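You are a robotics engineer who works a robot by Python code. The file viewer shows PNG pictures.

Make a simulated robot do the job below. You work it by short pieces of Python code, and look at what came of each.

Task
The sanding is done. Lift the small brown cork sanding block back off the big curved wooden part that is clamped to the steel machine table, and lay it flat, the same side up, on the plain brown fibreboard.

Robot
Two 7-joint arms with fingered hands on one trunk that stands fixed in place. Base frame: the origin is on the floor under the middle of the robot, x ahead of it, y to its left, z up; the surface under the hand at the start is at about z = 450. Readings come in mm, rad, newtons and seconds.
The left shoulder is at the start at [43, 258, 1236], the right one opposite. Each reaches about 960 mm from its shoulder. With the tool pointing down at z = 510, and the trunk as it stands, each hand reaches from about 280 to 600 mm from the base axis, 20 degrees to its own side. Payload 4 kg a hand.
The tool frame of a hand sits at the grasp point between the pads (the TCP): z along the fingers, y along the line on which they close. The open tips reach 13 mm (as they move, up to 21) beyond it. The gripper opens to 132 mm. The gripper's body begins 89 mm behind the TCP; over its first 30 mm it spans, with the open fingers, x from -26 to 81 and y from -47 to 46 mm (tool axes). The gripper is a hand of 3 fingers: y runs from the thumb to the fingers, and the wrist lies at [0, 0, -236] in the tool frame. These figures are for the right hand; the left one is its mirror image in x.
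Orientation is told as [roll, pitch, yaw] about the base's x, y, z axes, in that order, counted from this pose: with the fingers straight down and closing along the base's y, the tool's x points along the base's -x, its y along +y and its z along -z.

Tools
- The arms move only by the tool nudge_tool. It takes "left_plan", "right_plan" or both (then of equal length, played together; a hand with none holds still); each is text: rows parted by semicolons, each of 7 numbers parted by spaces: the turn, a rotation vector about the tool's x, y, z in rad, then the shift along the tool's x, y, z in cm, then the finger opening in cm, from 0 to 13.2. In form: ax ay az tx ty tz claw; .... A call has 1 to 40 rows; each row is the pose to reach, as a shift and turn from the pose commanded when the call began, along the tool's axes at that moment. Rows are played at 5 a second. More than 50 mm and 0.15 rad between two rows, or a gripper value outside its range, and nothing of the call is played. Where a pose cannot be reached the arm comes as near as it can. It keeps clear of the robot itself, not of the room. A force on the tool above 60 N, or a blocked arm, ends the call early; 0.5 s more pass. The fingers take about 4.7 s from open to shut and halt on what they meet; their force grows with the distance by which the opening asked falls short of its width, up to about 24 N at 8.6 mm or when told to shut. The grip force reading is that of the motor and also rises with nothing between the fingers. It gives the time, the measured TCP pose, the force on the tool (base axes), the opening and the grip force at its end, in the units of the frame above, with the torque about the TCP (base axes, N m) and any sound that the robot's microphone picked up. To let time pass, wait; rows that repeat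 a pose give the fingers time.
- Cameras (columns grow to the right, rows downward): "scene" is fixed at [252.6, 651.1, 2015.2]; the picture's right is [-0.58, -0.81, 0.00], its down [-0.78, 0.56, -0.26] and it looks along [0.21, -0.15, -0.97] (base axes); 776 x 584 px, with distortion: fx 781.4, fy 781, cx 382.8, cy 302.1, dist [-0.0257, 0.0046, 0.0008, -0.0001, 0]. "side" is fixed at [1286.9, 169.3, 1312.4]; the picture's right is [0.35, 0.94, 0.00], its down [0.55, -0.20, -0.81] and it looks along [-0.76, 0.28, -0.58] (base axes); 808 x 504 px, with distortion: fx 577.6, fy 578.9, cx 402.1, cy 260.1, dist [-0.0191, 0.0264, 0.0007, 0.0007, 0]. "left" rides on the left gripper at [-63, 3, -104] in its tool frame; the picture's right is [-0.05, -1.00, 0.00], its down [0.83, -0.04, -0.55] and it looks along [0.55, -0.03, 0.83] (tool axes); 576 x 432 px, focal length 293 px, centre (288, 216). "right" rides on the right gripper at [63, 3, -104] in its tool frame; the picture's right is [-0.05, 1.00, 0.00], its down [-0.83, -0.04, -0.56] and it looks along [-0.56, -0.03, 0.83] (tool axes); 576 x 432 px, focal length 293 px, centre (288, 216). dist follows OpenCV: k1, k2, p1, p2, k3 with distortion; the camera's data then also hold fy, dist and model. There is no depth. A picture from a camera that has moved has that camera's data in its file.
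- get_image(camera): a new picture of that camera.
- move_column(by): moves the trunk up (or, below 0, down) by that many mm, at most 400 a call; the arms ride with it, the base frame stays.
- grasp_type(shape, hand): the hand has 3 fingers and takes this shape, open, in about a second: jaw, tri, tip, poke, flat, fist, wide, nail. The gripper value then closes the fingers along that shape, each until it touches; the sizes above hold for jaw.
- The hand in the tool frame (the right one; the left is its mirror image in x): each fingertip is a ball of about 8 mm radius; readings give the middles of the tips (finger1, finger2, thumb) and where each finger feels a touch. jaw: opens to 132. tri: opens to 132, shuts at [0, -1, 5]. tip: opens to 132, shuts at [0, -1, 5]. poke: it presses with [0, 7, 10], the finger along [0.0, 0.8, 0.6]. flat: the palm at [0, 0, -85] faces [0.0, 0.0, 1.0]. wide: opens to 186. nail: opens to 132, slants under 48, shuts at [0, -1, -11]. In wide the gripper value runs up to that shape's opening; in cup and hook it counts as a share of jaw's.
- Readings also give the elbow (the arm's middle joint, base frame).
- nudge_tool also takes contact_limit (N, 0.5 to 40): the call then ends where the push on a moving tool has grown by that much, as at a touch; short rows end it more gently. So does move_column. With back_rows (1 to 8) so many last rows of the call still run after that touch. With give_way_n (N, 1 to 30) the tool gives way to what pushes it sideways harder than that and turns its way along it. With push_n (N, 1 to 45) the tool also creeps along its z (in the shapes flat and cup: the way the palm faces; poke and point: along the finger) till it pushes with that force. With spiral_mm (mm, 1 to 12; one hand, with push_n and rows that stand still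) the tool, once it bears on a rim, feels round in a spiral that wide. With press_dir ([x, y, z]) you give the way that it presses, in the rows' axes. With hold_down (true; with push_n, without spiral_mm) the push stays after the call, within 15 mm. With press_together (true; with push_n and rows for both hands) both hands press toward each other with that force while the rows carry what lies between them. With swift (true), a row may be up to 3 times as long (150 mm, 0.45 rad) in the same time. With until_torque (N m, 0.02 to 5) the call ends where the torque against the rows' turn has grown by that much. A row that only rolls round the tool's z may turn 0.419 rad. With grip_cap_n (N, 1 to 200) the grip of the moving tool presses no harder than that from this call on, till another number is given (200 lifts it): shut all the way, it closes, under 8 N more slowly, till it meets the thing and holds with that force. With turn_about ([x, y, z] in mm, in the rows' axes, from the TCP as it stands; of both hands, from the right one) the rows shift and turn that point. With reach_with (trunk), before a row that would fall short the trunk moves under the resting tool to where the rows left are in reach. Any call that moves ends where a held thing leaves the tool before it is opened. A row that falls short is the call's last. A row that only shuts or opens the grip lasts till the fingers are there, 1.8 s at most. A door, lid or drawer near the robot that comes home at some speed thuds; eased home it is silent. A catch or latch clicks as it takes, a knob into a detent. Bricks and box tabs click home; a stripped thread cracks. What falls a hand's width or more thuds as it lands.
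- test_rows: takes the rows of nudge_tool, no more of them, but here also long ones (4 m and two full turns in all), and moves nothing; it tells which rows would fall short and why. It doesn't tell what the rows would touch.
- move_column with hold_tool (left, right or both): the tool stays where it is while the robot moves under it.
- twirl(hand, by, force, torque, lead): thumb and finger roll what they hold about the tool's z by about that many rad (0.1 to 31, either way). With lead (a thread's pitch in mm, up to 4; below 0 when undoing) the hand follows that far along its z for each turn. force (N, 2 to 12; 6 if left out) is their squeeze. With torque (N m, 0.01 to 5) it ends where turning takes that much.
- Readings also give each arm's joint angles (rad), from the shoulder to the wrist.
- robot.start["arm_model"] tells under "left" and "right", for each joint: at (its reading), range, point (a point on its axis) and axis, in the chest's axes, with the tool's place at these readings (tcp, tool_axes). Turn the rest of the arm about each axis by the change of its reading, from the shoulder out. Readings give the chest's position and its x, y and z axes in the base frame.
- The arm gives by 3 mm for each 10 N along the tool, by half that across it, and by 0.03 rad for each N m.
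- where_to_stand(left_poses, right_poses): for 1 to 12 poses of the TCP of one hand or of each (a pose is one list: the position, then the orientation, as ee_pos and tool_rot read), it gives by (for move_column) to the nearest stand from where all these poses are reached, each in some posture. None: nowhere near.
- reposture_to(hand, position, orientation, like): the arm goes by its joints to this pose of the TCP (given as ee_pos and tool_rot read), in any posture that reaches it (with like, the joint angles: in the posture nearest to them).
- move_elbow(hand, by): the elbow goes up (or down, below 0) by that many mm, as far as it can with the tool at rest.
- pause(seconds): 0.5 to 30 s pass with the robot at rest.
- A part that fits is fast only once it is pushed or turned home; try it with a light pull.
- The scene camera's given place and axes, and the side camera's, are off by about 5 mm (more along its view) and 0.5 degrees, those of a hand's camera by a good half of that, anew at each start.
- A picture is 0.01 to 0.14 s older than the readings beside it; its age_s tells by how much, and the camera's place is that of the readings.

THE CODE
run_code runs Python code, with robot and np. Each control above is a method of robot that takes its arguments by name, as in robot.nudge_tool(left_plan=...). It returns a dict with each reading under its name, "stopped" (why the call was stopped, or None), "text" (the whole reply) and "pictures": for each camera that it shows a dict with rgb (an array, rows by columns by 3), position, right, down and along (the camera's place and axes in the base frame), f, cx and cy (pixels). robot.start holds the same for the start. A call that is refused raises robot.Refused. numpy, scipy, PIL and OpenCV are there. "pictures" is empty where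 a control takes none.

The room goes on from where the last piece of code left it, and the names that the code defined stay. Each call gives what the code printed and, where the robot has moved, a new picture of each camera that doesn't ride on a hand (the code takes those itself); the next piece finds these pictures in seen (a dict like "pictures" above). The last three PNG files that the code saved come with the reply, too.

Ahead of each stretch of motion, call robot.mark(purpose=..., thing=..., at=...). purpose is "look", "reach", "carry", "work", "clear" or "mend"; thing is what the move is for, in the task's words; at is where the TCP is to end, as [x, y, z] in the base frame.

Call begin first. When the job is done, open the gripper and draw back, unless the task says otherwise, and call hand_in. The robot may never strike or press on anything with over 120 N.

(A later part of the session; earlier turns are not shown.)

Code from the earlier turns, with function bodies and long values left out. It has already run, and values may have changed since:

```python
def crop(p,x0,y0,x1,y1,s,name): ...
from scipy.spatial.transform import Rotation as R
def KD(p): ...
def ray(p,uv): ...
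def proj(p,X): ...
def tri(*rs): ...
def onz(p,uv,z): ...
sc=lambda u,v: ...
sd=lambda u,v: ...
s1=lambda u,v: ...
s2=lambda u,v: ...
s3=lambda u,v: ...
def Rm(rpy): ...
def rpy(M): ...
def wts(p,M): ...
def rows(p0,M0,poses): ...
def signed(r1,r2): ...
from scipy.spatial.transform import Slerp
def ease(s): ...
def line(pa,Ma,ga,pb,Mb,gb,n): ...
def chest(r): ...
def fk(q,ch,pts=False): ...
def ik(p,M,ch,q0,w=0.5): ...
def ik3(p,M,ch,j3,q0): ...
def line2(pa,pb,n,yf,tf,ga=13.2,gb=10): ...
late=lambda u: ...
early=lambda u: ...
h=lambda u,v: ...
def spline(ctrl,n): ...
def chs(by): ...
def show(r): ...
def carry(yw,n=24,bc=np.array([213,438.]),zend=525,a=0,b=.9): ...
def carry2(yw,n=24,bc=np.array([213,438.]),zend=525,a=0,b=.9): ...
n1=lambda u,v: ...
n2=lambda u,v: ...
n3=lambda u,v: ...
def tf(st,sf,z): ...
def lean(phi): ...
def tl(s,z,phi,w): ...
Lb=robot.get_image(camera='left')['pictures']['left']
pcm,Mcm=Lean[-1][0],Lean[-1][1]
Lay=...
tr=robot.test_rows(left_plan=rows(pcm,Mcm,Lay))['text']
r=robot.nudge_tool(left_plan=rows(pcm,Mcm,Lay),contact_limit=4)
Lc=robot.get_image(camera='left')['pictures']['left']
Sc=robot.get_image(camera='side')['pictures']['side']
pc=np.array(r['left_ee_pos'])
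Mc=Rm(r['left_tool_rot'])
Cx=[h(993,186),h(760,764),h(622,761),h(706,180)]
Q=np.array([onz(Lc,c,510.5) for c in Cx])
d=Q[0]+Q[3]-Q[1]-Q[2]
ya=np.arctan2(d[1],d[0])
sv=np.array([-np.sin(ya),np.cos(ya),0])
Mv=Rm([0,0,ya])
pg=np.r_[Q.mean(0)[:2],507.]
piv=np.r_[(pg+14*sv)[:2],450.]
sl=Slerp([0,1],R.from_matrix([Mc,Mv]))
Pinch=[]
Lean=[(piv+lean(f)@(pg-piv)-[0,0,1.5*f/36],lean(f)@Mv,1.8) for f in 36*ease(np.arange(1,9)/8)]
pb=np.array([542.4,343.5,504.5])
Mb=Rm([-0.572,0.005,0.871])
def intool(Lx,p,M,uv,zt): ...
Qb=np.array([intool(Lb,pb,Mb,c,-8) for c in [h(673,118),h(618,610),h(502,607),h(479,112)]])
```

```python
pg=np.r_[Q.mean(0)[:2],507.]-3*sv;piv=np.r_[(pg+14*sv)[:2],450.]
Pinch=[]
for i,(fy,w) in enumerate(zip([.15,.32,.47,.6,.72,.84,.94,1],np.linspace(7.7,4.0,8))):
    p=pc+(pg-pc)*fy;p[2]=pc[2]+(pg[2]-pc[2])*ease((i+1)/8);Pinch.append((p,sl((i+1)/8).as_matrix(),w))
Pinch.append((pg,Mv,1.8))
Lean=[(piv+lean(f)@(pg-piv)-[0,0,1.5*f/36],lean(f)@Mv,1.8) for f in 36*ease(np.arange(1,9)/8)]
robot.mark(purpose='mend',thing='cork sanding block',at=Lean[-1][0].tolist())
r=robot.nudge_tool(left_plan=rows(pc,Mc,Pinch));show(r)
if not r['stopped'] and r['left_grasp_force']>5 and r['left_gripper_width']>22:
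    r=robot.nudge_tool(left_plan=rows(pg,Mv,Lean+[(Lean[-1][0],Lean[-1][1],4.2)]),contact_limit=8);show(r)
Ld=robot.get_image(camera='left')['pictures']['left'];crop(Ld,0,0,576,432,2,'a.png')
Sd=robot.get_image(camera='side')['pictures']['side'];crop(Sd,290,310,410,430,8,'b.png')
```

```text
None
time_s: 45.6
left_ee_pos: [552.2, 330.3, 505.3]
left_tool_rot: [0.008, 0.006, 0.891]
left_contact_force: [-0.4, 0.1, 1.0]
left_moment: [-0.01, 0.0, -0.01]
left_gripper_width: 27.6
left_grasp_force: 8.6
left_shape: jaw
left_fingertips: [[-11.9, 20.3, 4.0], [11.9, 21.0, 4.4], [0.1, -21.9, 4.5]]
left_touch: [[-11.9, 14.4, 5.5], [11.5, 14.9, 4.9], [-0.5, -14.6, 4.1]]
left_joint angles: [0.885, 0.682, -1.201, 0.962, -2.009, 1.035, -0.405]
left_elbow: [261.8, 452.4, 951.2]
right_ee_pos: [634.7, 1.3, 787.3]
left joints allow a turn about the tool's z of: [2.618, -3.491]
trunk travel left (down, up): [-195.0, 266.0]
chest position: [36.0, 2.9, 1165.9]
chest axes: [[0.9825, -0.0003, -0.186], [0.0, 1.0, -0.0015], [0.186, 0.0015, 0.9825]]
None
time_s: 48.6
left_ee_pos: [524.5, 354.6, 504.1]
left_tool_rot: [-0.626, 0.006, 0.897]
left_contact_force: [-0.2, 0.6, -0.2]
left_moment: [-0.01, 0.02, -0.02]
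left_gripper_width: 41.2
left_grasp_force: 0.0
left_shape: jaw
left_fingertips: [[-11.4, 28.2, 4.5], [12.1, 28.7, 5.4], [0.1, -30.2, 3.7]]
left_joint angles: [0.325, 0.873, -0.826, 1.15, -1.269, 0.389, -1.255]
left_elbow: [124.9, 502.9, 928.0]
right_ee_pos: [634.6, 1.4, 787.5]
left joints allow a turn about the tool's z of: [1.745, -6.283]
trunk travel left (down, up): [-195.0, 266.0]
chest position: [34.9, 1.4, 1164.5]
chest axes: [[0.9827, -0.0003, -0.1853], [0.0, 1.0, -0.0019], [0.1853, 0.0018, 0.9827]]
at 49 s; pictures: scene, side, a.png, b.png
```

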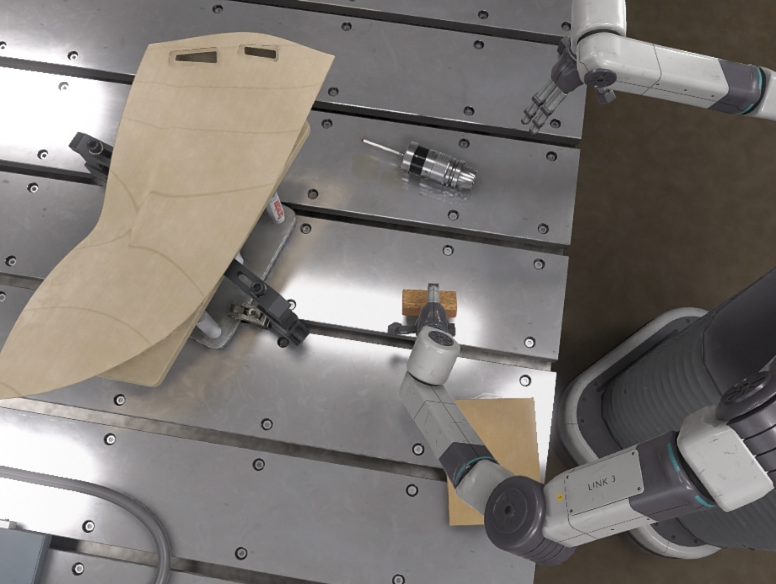

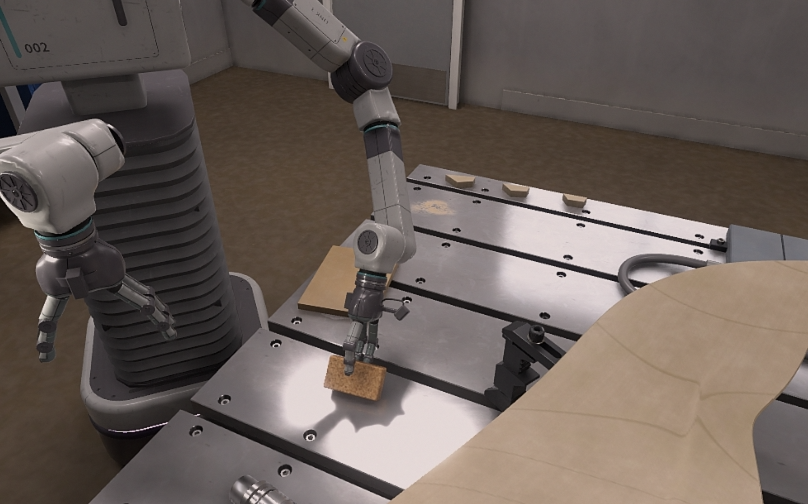

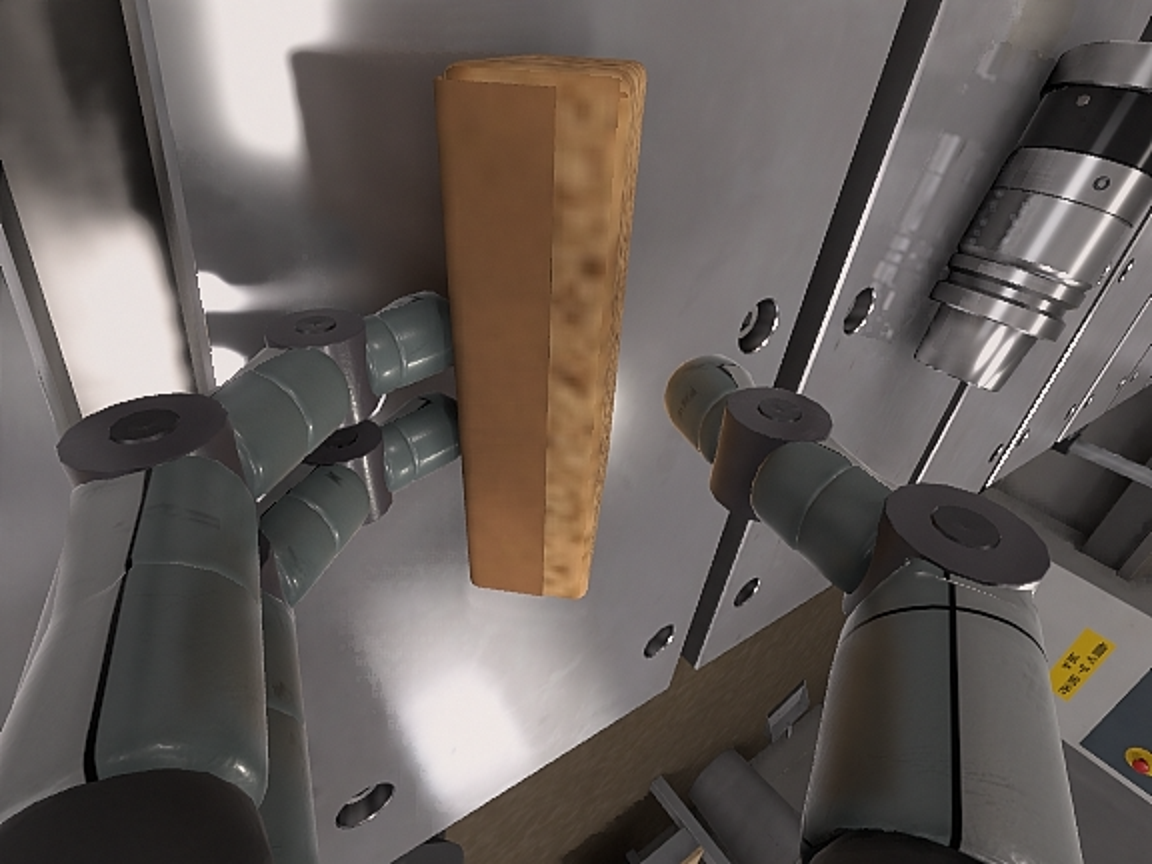

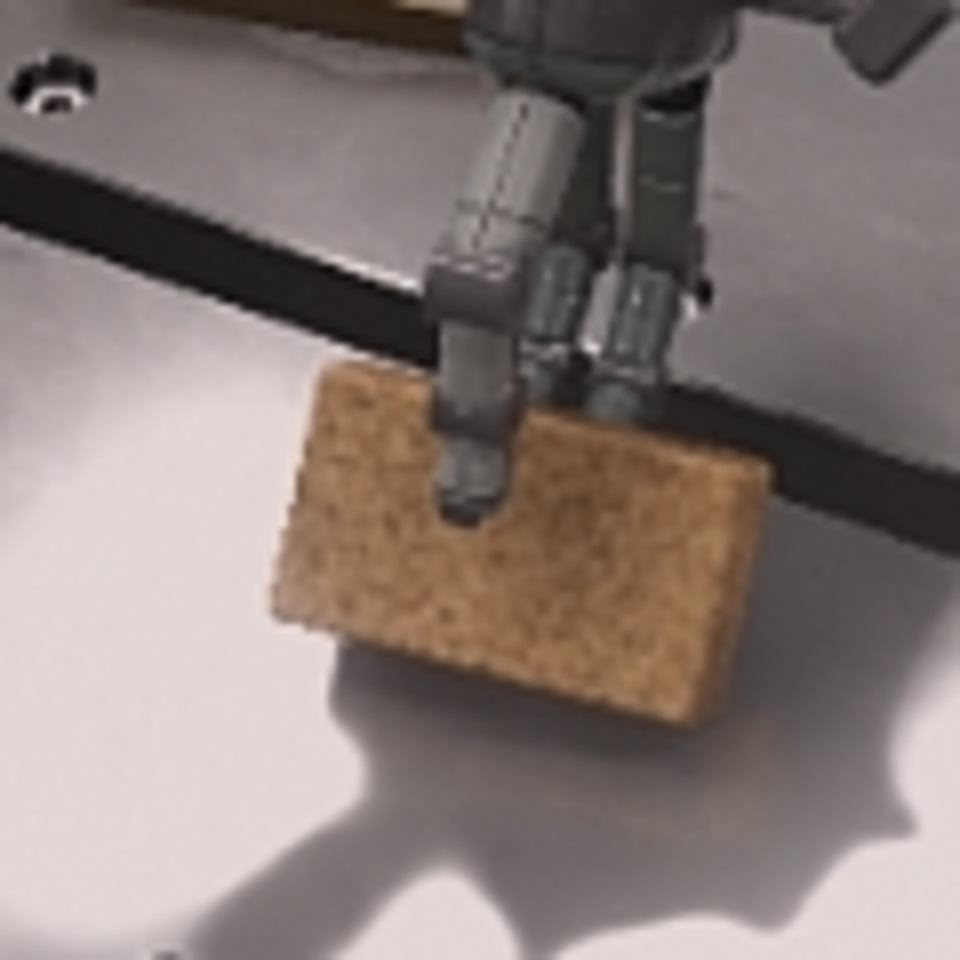

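```python
pc=np.array(r['left_ee_pos']);Mc=Rm(r['left_tool_rot'])
f=pc+Mc@[0,28.5,5]-piv;print(f@sv,f[2])
Out=[tl(*a) for a in [(46,35,36,47),(51,37,35,52),(56,38,33,57),(61,38,31,62),(66,38,28,67),(71,38,24,72),(75,38,19,77),(79,38.5,14,82),(81,39,8,87),(83,40,3,90),(83,40,0,90)]]
tr=robot.test_rows(left_plan=rows(pc,Mc,Out))['text'];print(tr)
robot.mark(purpose='mend',thing='cork sanding block',at=Out[-1][0].tolist())
r=robot.nudge_tool(left_plan=rows(pc,Mc,Out));show(r)
Le=robot.get_image(camera='left')['pictures']['left'];crop(Le,0,0,576,432,2,'a.png')
Se=robot.get_image(camera='side')['pictures']['side'];crop(Se,290,310,410,430,8,'b.png')
```

```text
43.60219127175372 33.35010903317709
every row is in reach
left fingertips at the last pose, as now bent (base frame): [[506.0, 387.0, 489.0], [491.0, 368.0, 489.0], [544.0, 340.0, 490.0]]
None
time_s: 51.1
left_ee_pos: [521.4, 358.3, 494.5]
left_tool_rot: [-0.003, -0.001, 0.889]
left_contact_force: [-0.5, -0.1, 0.2]
left_moment: [0.01, 0.01, 0.0]
left_gripper_width: 87.8
left_grasp_force: 0.1
left_shape: jaw
left_fingertips: [[-11.7, 52.6, 5.0], [12.3, 51.6, 4.5], [0.0, -53.2, 4.0]]
left_joint angles: [0.819, 0.773, -1.203, 1.04, -1.997, 0.969, -0.407]
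left_elbow: [235.6, 475.3, 954.1]
right_ee_pos: [634.8, 1.2, 787.3]
left joints allow a turn about the tool's z of: [2.618, -3.491]
trunk travel left (down, up): [-195.0, 266.0]
chest position: [36.5, 3.1, 1164.8]
chest axes: [[0.9825, -0.0002, -0.1861], [-0.0001, 1.0, -0.0015], [0.1861, 0.0015, 0.9825]]
at 51 s; pictures: scene, side, a.png, b.png
```

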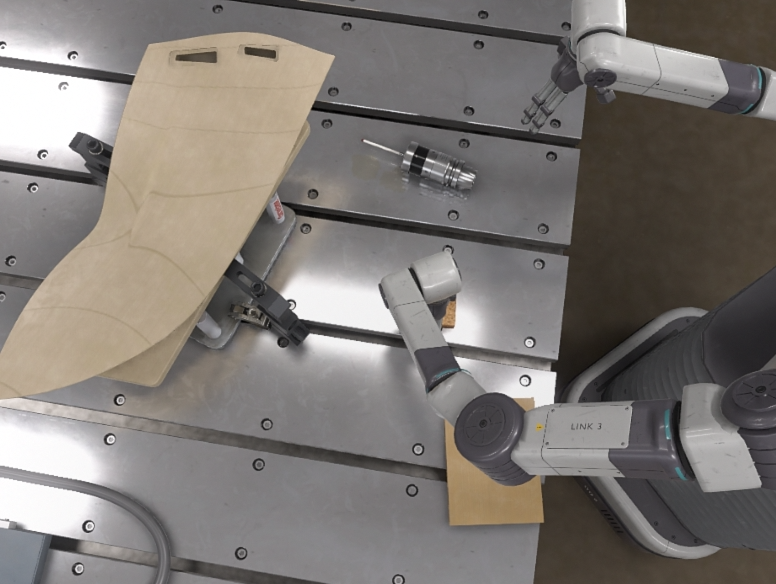

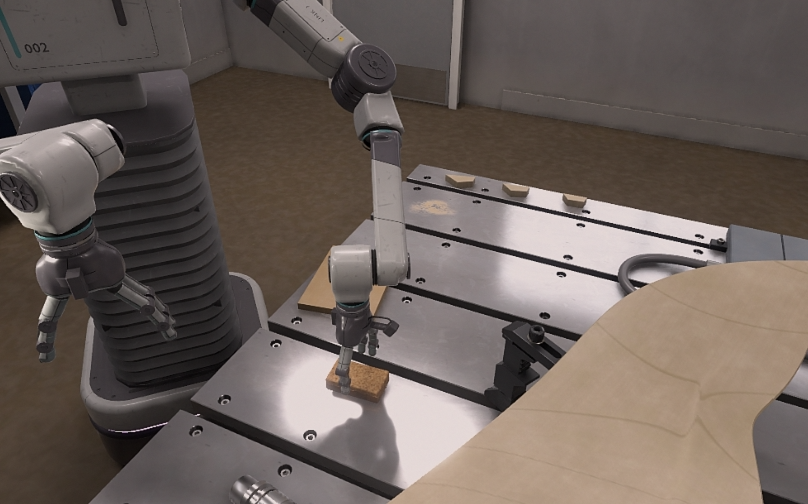

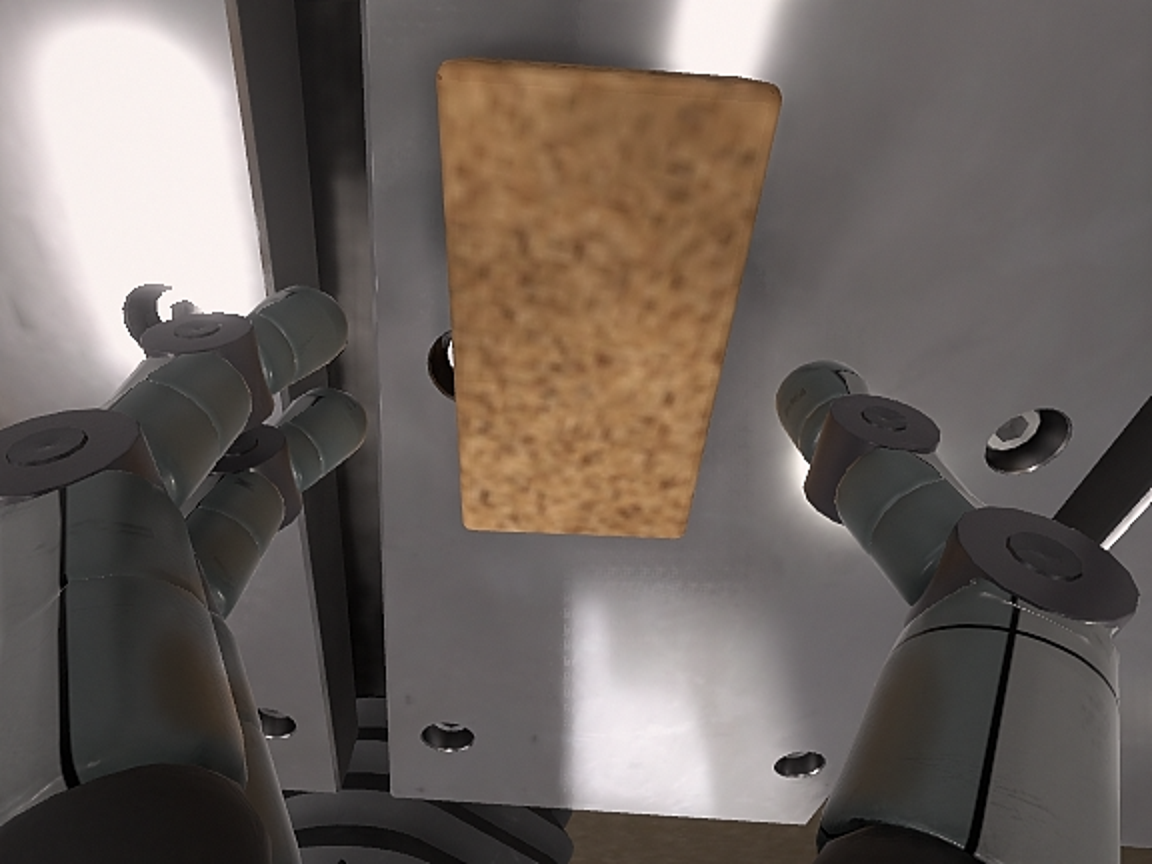

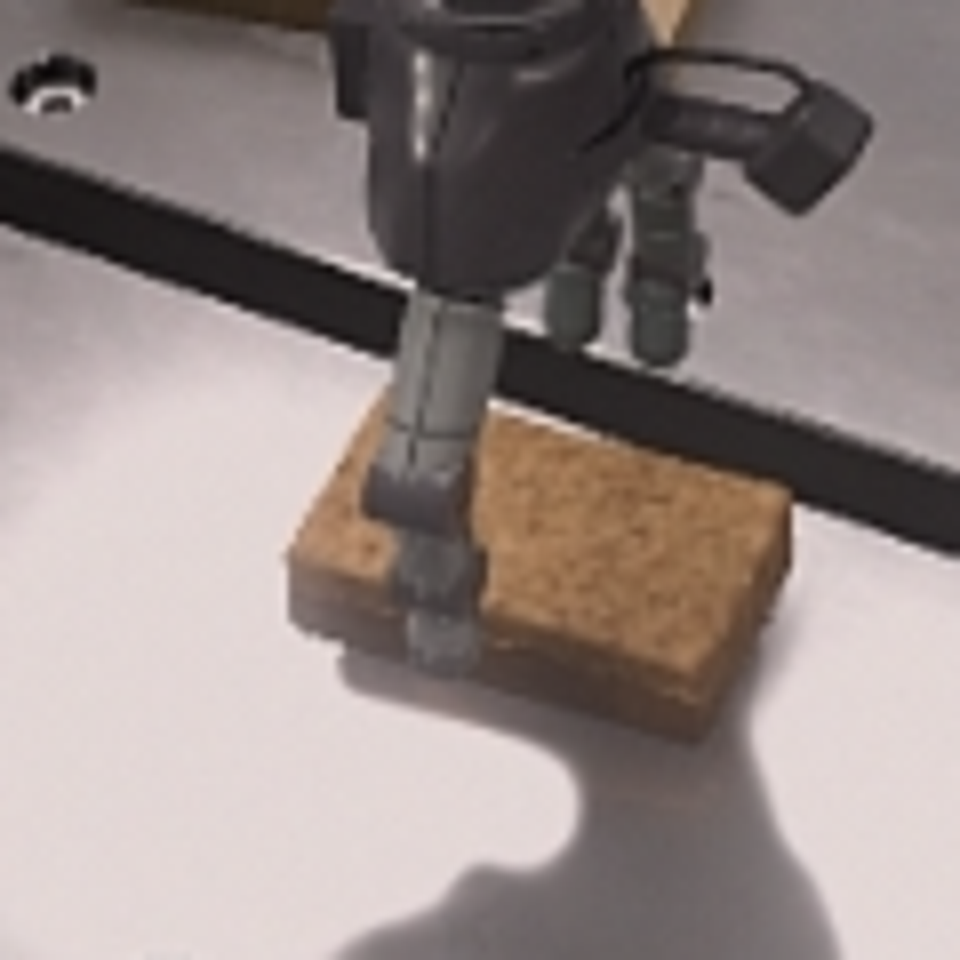

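```python
pc=np.array(r['left_ee_pos']);Mc=Rm(r['left_tool_rot'])
Q=np.array([onz(Le,c,477) for c in [h(784,92),h(684,539),h(463,529),h(436,65)]]);d=Q[0]+Q[3]-Q[1]-Q[2]
print(Q.mean(0),[np.linalg.norm(Q[i]-Q[(i+1)%4]).round(1) for i in range(4)],np.degrees(np.arctan2(d[1],d[0])),Mc.T@(Q.mean(0)-pc))
ya=np.arctan2(d[1],d[0])-0.012;av=np.array([np.cos(ya),np.sin(ya),0]);sv=np.array([-np.sin(ya),np.cos(ya),0]);Mv=Rm([0,0,ya])
pg=np.r_[Q.mean(0)[:2],467.]-3.2*sv
assert np.linalg.norm((pg-pc)[:2])<10
robot.mark(purpose='mend',thing='cork sanding block',at=pg.tolist())
r=robot.nudge_tool(left_plan=rows(pc,Mc,line(pc,Mc,8.8,pg,Mv,7.5,5)+[(pg,Mv,4.0)]),grip_cap_n=18);show(r)
Lf=robot.get_image(camera='left')['pictures']['left'];crop(Lf,0,0,576,432,2,'a.png')
Sf=robot.get_image(camera='side')['pictures']['side'];crop(Sf,290,310,410,430,8,'b.png')
pc=np.array(r['left_ee_pos']);Mc=Rm(r['left_tool_rot'])
def carry3(yw,n=22,pe=np.array([214,440.]),zend=498):
    Me=Rm([0,0,np.radians(yw)]);dd=pe-pc[:2]
    X,u=spline([pc,pc+[0,0,45],[*(pc[:2]+.3*dd),528],[*(pc[:2]+.75*dd),528],[*pe,525],[*pe,zend]],n)
    sl=Slerp([0,1],R.from_matrix([Mc,Me]))
    return [(x,sl(s).as_matrix(),4.0) for x,s in zip(X,u)]
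for yw in [56,50,35,20]:
    L=carry3(yw);print(yw,robot.test_rows(left_plan=rows(pc,Mc,L+[(np.r_[L[-1][0][:2],z],L[-1][1],4.) for z in [490,482,500,530,560,590,610]]))['text'].split('\n')[0])
```

```text
[523.96  359.032 477.   ] [np.float64(109.3), np.float64(61.9), np.float64(109.4), np.float64(61.7)] 50.24972859127076 [-2.164 -1.474 17.507]
None
time_s: 53.6
left_ee_pos: [525.9, 359.7, 464.7]
left_tool_rot: [0.004, -0.002, 0.869]
left_contact_force: [0.4, 0.0, -0.1]
left_moment: [0.05, 0.02, 0.03]
left_gripper_width: 56.2
left_grasp_force: 18.0
left_shape: jaw
left_fingertips: [[-12.0, 36.5, 4.8], [11.2, 36.5, 4.7], [0.0, -38.3, 4.3]]
left_touch: [[-11.6, 31.1, 4.7], [10.7, 30.2, 4.4], [-0.3, -32.4, 4.0]]
left_joint angles: [0.817, 0.686, -1.203, 0.887, -1.984, 0.93, -0.497]
left_elbow: [246.4, 451.4, 939.3]
right_ee_pos: [634.6, 1.3, 787.5]
left joints allow a turn about the tool's z of: [2.443, -3.665]
trunk travel left (down, up): [-195.0, 266.0]
chest position: [36.3, 3.2, 1164.8]
chest axes: [[0.9826, -0.0003, -0.1859], [0.0, 1.0, -0.0016], [0.1859, 0.0016, 0.9826]]
56 every row is in reach
50 every row is in reach
35 every row is in reach
20 every row is in reach
at 54 s; pictures: scene, side, a.png, b.png
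```

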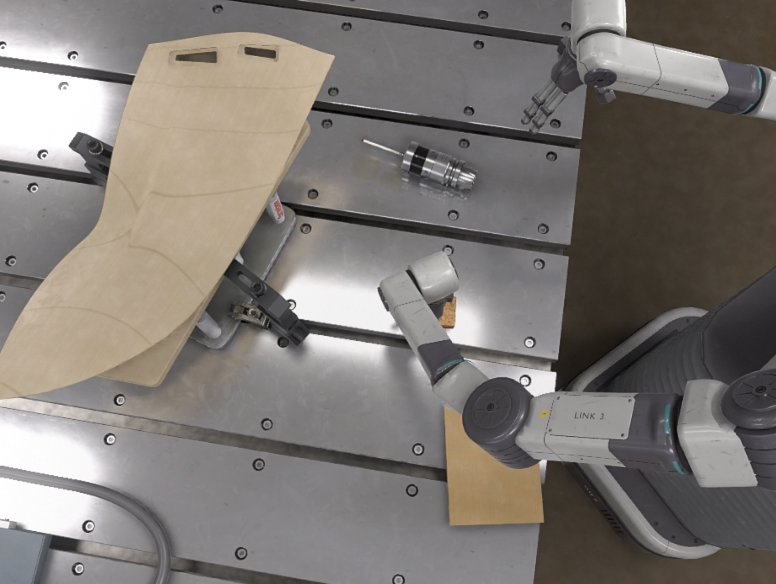

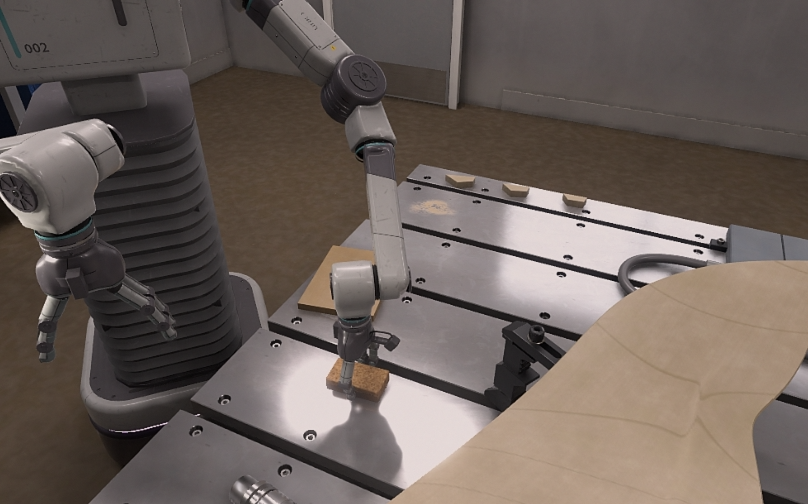

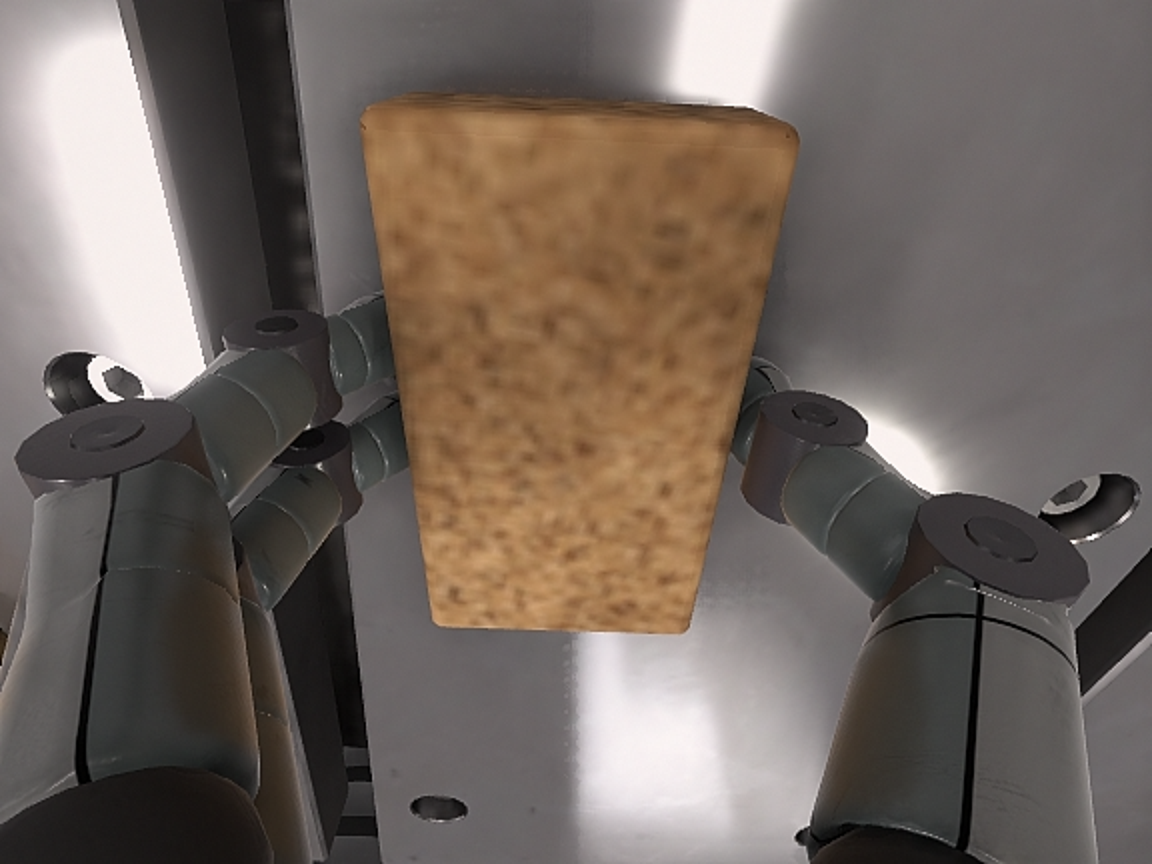

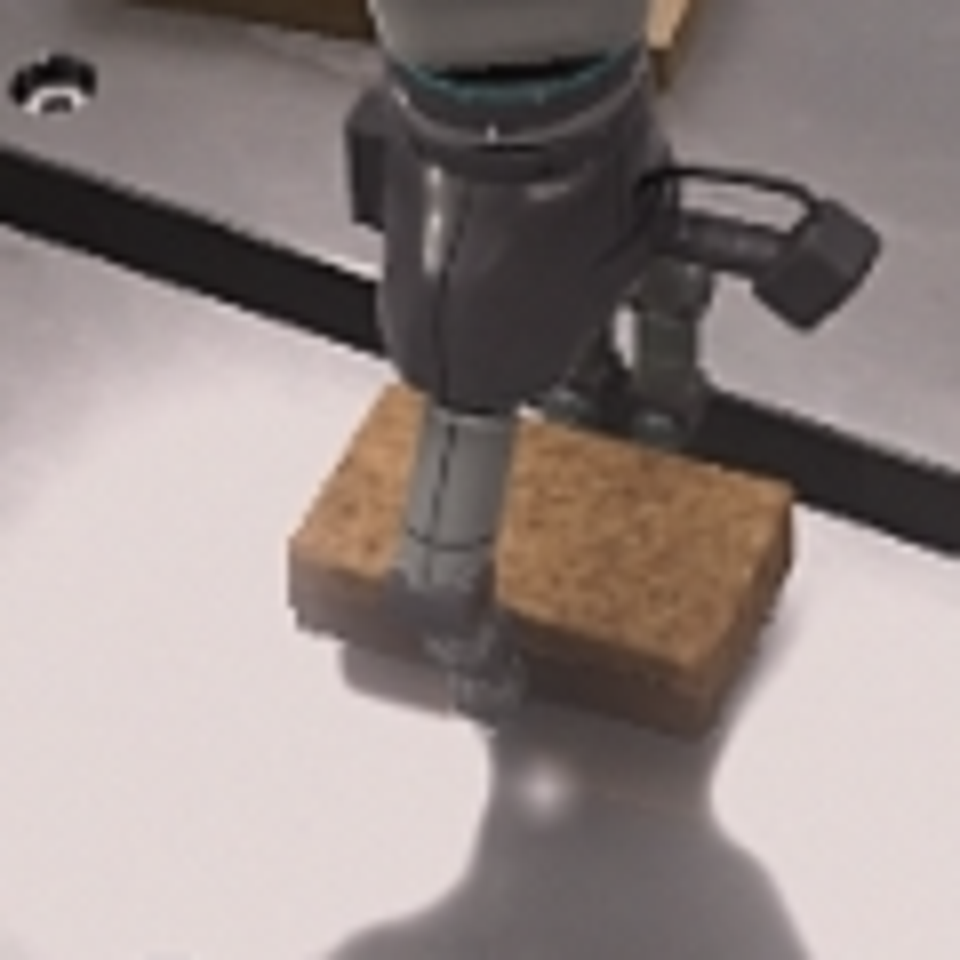

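```python
pe=np.array([215,440.]);dd=pe-pc[:2];Me=Rm([0,0,np.radians(56)])
X,u=spline([pc,pc+[0,0,40],[*(pc[:2]+.3*dd),517],[*(pc[:2]+.75*dd),517],[*pe,515],[*pe,495]],22)
sl=Slerp([0,1],R.from_matrix([Mc,Me]));L=[(x,sl(s).as_matrix(),4.0) for x,s in zip(X,u)]
tr=robot.test_rows(left_plan=rows(pc,Mc,L))['text'];print(tr)
if tr.startswith('every'):
    robot.mark(purpose='carry',thing='cork sanding block',at=[215,440,483])
    r=robot.nudge_tool(left_plan=rows(pc,Mc,L));show(r)
    Lg=robot.get_image(camera='left')['pictures']['left'];crop(Lg,0,0,576,432,2,'a.png')
    Sg=robot.get_image(camera='side')['pictures']['side'];crop(Sg,285,215,415,335,8,'b.png')
```

```text
every row is in reach
left fingertips at the last pose, as now bent (base frame): [[192.0, 469.0, 491.0], [178.0, 449.0, 491.0], [246.0, 418.0, 492.0]]
None
time_s: 58.6
left_ee_pos: [214.4, 440.3, 496.3]
left_tool_rot: [-0.004, 0.001, 0.972]
left_contact_force: [-0.3, 0.4, -0.3]
left_moment: [0.04, 0.0, -0.01]
left_gripper_width: 56.0
left_grasp_force: 17.8
left_shape: jaw
left_fingertips: [[-12.0, 36.5, 4.8], [11.6, 35.3, 5.0], [0.0, -38.3, 4.3]]
left_touch: [[-12.1, 30.3, 5.6], [11.1, 30.1, 5.5], [-0.4, -31.6, 3.9]]
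left_joint angles: [0.398, 1.358, -1.351, 1.709, -2.239, 0.555, 0.096]
left_elbow: [99.8, 583.5, 1061.9]
right_ee_pos: [634.6, 1.3, 787.5]
left joints allow a turn about the tool's z of: [3.142, -2.967]
trunk travel left (down, up): [-195.0, 266.0]
chest position: [36.0, 2.6, 1165.0]
chest axes: [[0.9829, -0.0004, -0.184], [0.0, 1.0, -0.0021], [0.184, 0.0021, 0.9829]]
at 59 s; pictures: scene, side, a.png, b.png
```

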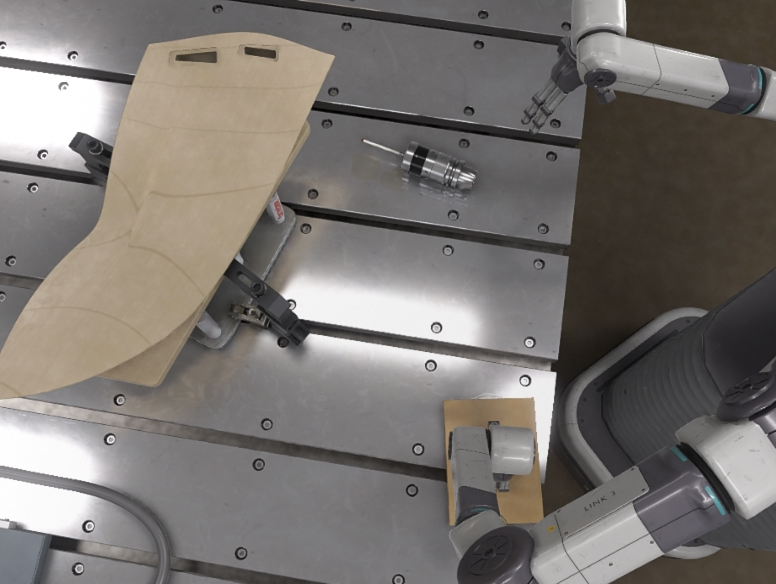

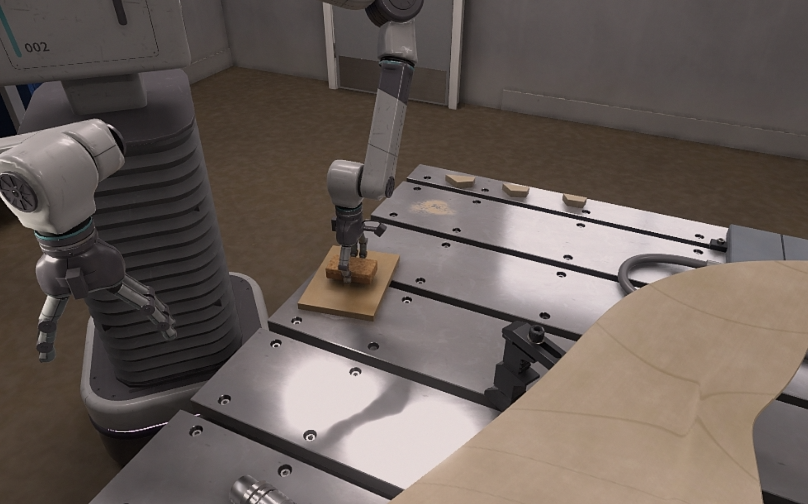

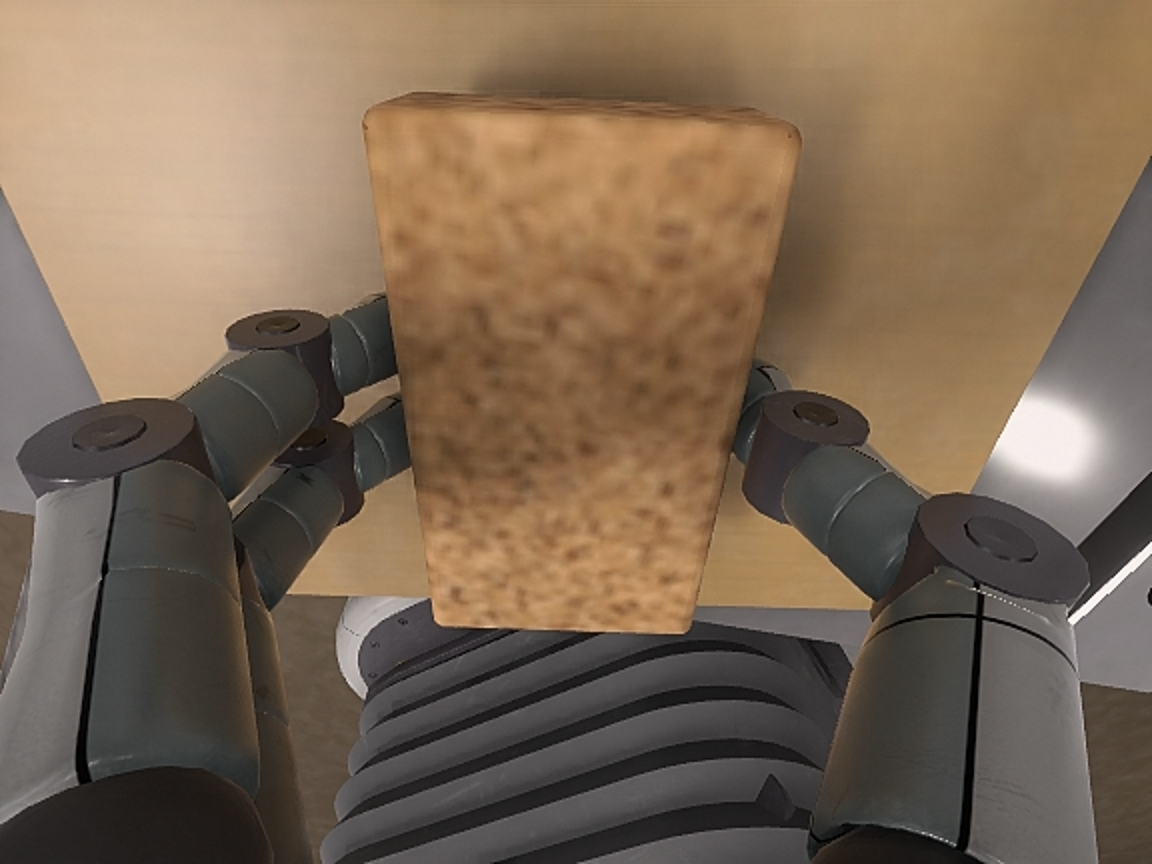

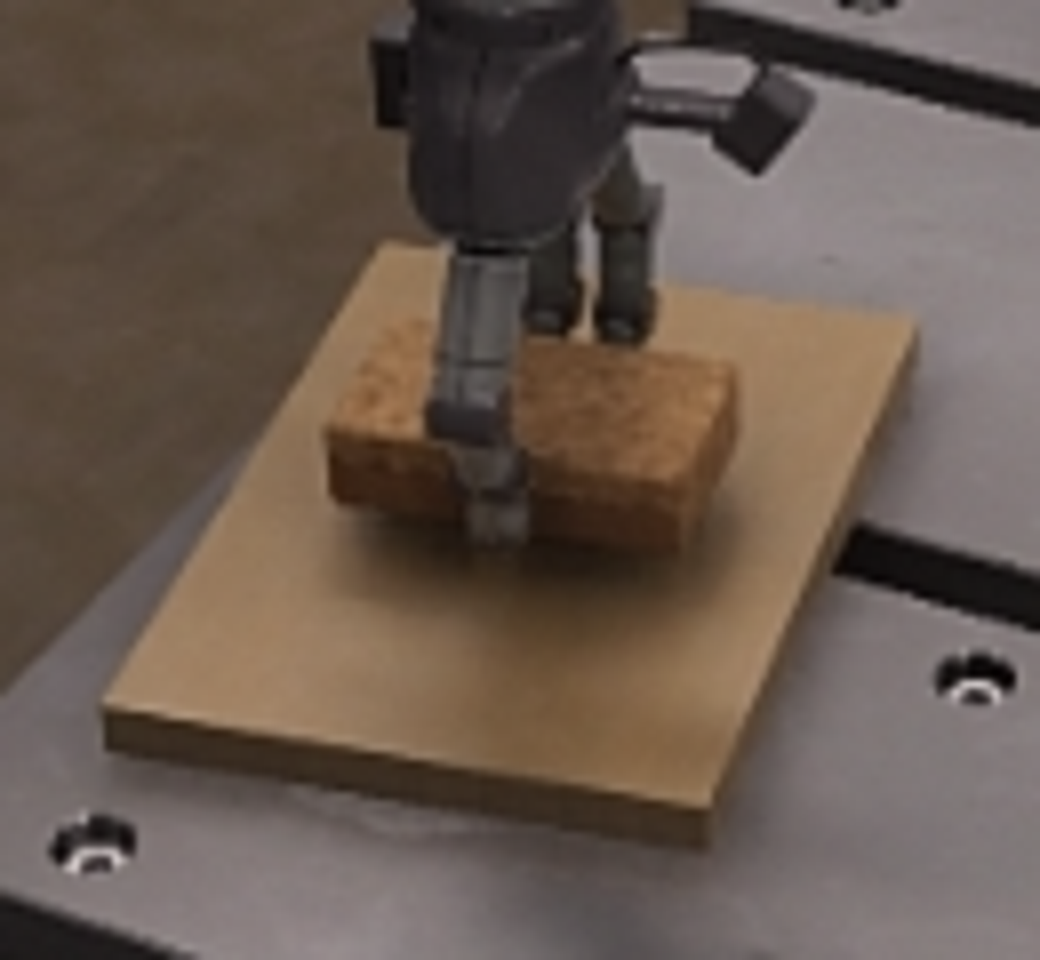

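```python
robot.mark(purpose='carry',thing='cork sanding block',at=[215,440,483])
r=robot.nudge_tool(left_plan='; '.join(f'0 0 0 0 0 {z/10} 4' for z in [4,8,10,12,14,16,18,20]),contact_limit=3);show(r)
Sg=robot.get_image(camera='side')['pictures']['side'];crop(Sg,285,215,415,335,8,'b.png')
pc=np.array(r['left_ee_pos']);Mc=Rm(r['left_tool_rot'])
Up=[(pc,Mc,8.0)]+line(pc,Mc,8.0,pc+[0,0,110],Mc,10,8)
print(robot.test_rows(left_plan=rows(pc,Mc,Up))['text'])
```

```text
stopped in row 7 (left hand): the force on the tool changed by as much as was asked; the commanded pose now lies on the row's line, as far along as the tool got
time_s: 60.5
left_ee_pos: [214.8, 438.9, 483.8]
left_tool_rot: [-0.002, 0.001, 0.972]
left_contact_force: [-0.5, 0.1, -0.1]
left_moment: [-0.02, 0.0, -0.02]
left_gripper_width: 56.0
left_grasp_force: 18.0
left_shape: jaw
left_fingertips: [[-12.0, 36.5, 4.8], [11.6, 35.3, 5.0], [0.0, -38.3, 4.3]]
left_touch: [[-12.0, 30.2, 4.7], [11.0, 30.0, 5.2], [0.3, -32.2, 3.5]]
left_joint angles: [0.393, 1.323, -1.353, 1.663, -2.238, 0.545, 0.084]
left_elbow: [100.4, 582.7, 1049.6]
right_ee_pos: [634.6, 1.4, 787.5]
left joints allow a turn about the tool's z of: [3.665, -4.363]
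trunk travel left (down, up): [-196.0, 266.0]
chest position: [36.0, 2.6, 1165.0]
chest axes: [[0.9829, -0.0004, -0.184], [0.0, 1.0, -0.0021], [0.184, 0.0021, 0.9829]]
stopped in row 7 (left hand): the force on the tool changed by as much as was asked; the commanded pose now lies on the row's line, as far along as the tool got
every row is in reach
left fingertips at the last pose, as now bent (base frame): [[192.0, 469.0, 588.0], [179.0, 448.0, 588.0], [246.0, 417.0, 589.0]]
at 60 s; pictures: scene, side, b.png
```

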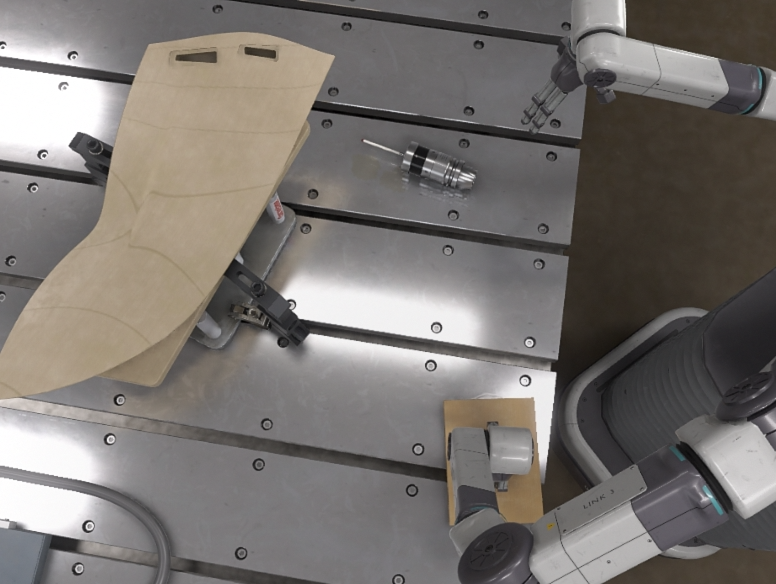

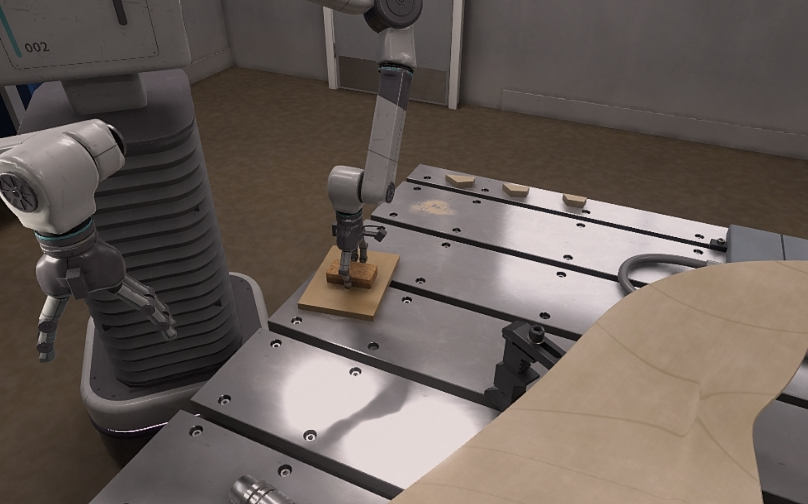

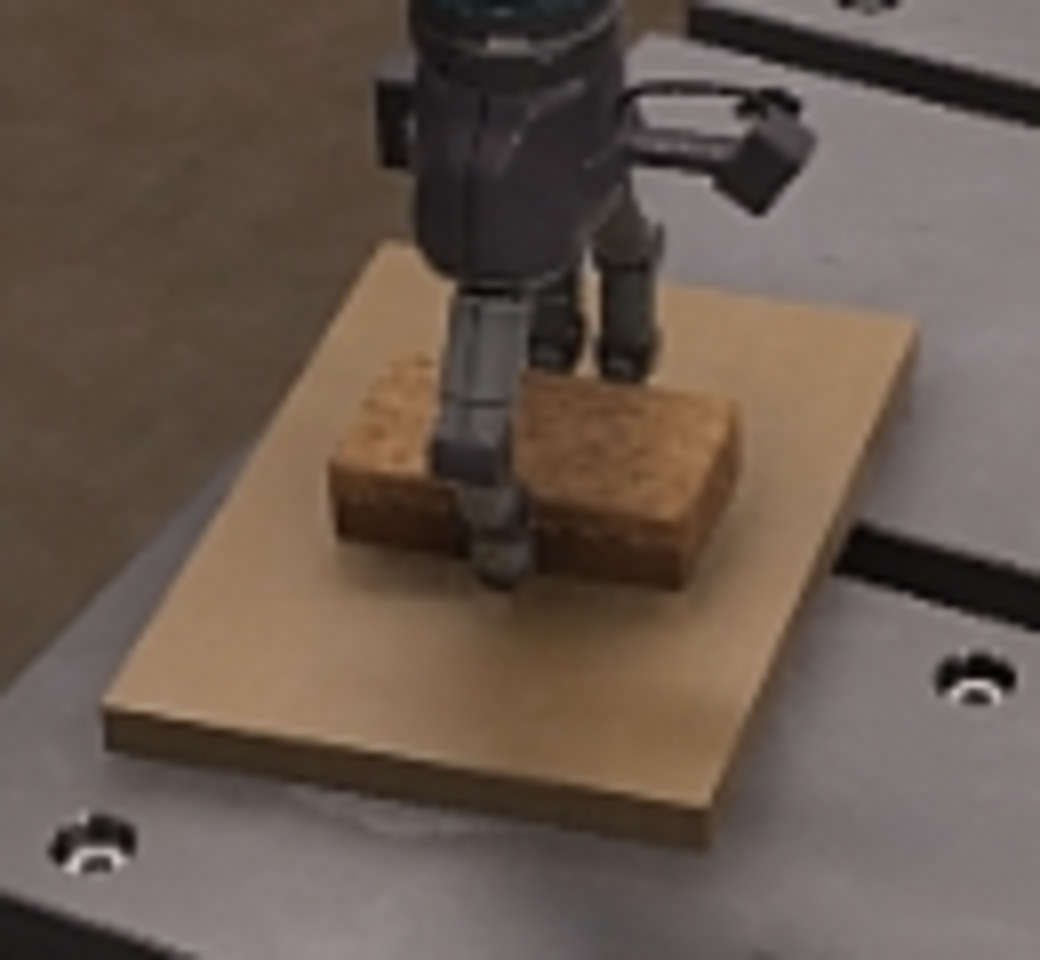

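```python
robot.mark(purpose='clear',thing='cork sanding block',at=(pc+[0,0,110]).tolist())
r=robot.nudge_tool(left_plan=rows(pc,Mc,Up));show(r)
Lh=robot.get_image(camera='left')['pictures']['left'];crop(Lh,0,0,576,432,2,'a.png')
Sh=robot.get_image(camera='side')['pictures']['side'];crop(Sh,285,215,415,335,8,'b.png')
```

```text
None
time_s: 63.8
left_ee_pos: [215.7, 438.0, 594.1]
left_tool_rot: [-0.004, -0.001, 0.972]
left_contact_force: [0.1, 0.9, -0.3]
left_moment: [0.03, 0.0, -0.01]
left_gripper_width: 99.4
left_grasp_force: 0.1
left_shape: jaw
left_fingertips: [[-12.7, 57.4, 5.4], [12.1, 58.9, 4.9], [0.4, -59.1, 4.0]]
left_joint angles: [0.415, 1.609, -1.295, 1.998, -2.168, 0.623, 0.108]
left_elbow: [80.3, 598.7, 1145.6]
right_ee_pos: [634.6, 1.3, 787.4]
left joints allow a turn about the tool's z of: [2.967, -2.793]
trunk travel left (down, up): [-196.0, 266.0]
chest position: [36.0, 2.6, 1165.0]
chest axes: [[0.9829, -0.0004, -0.184], [0.0, 1.0, -0.0022], [0.184, 0.0021, 0.9829]]
at 64 s; pictures: scene, side, a.png, b.png
```

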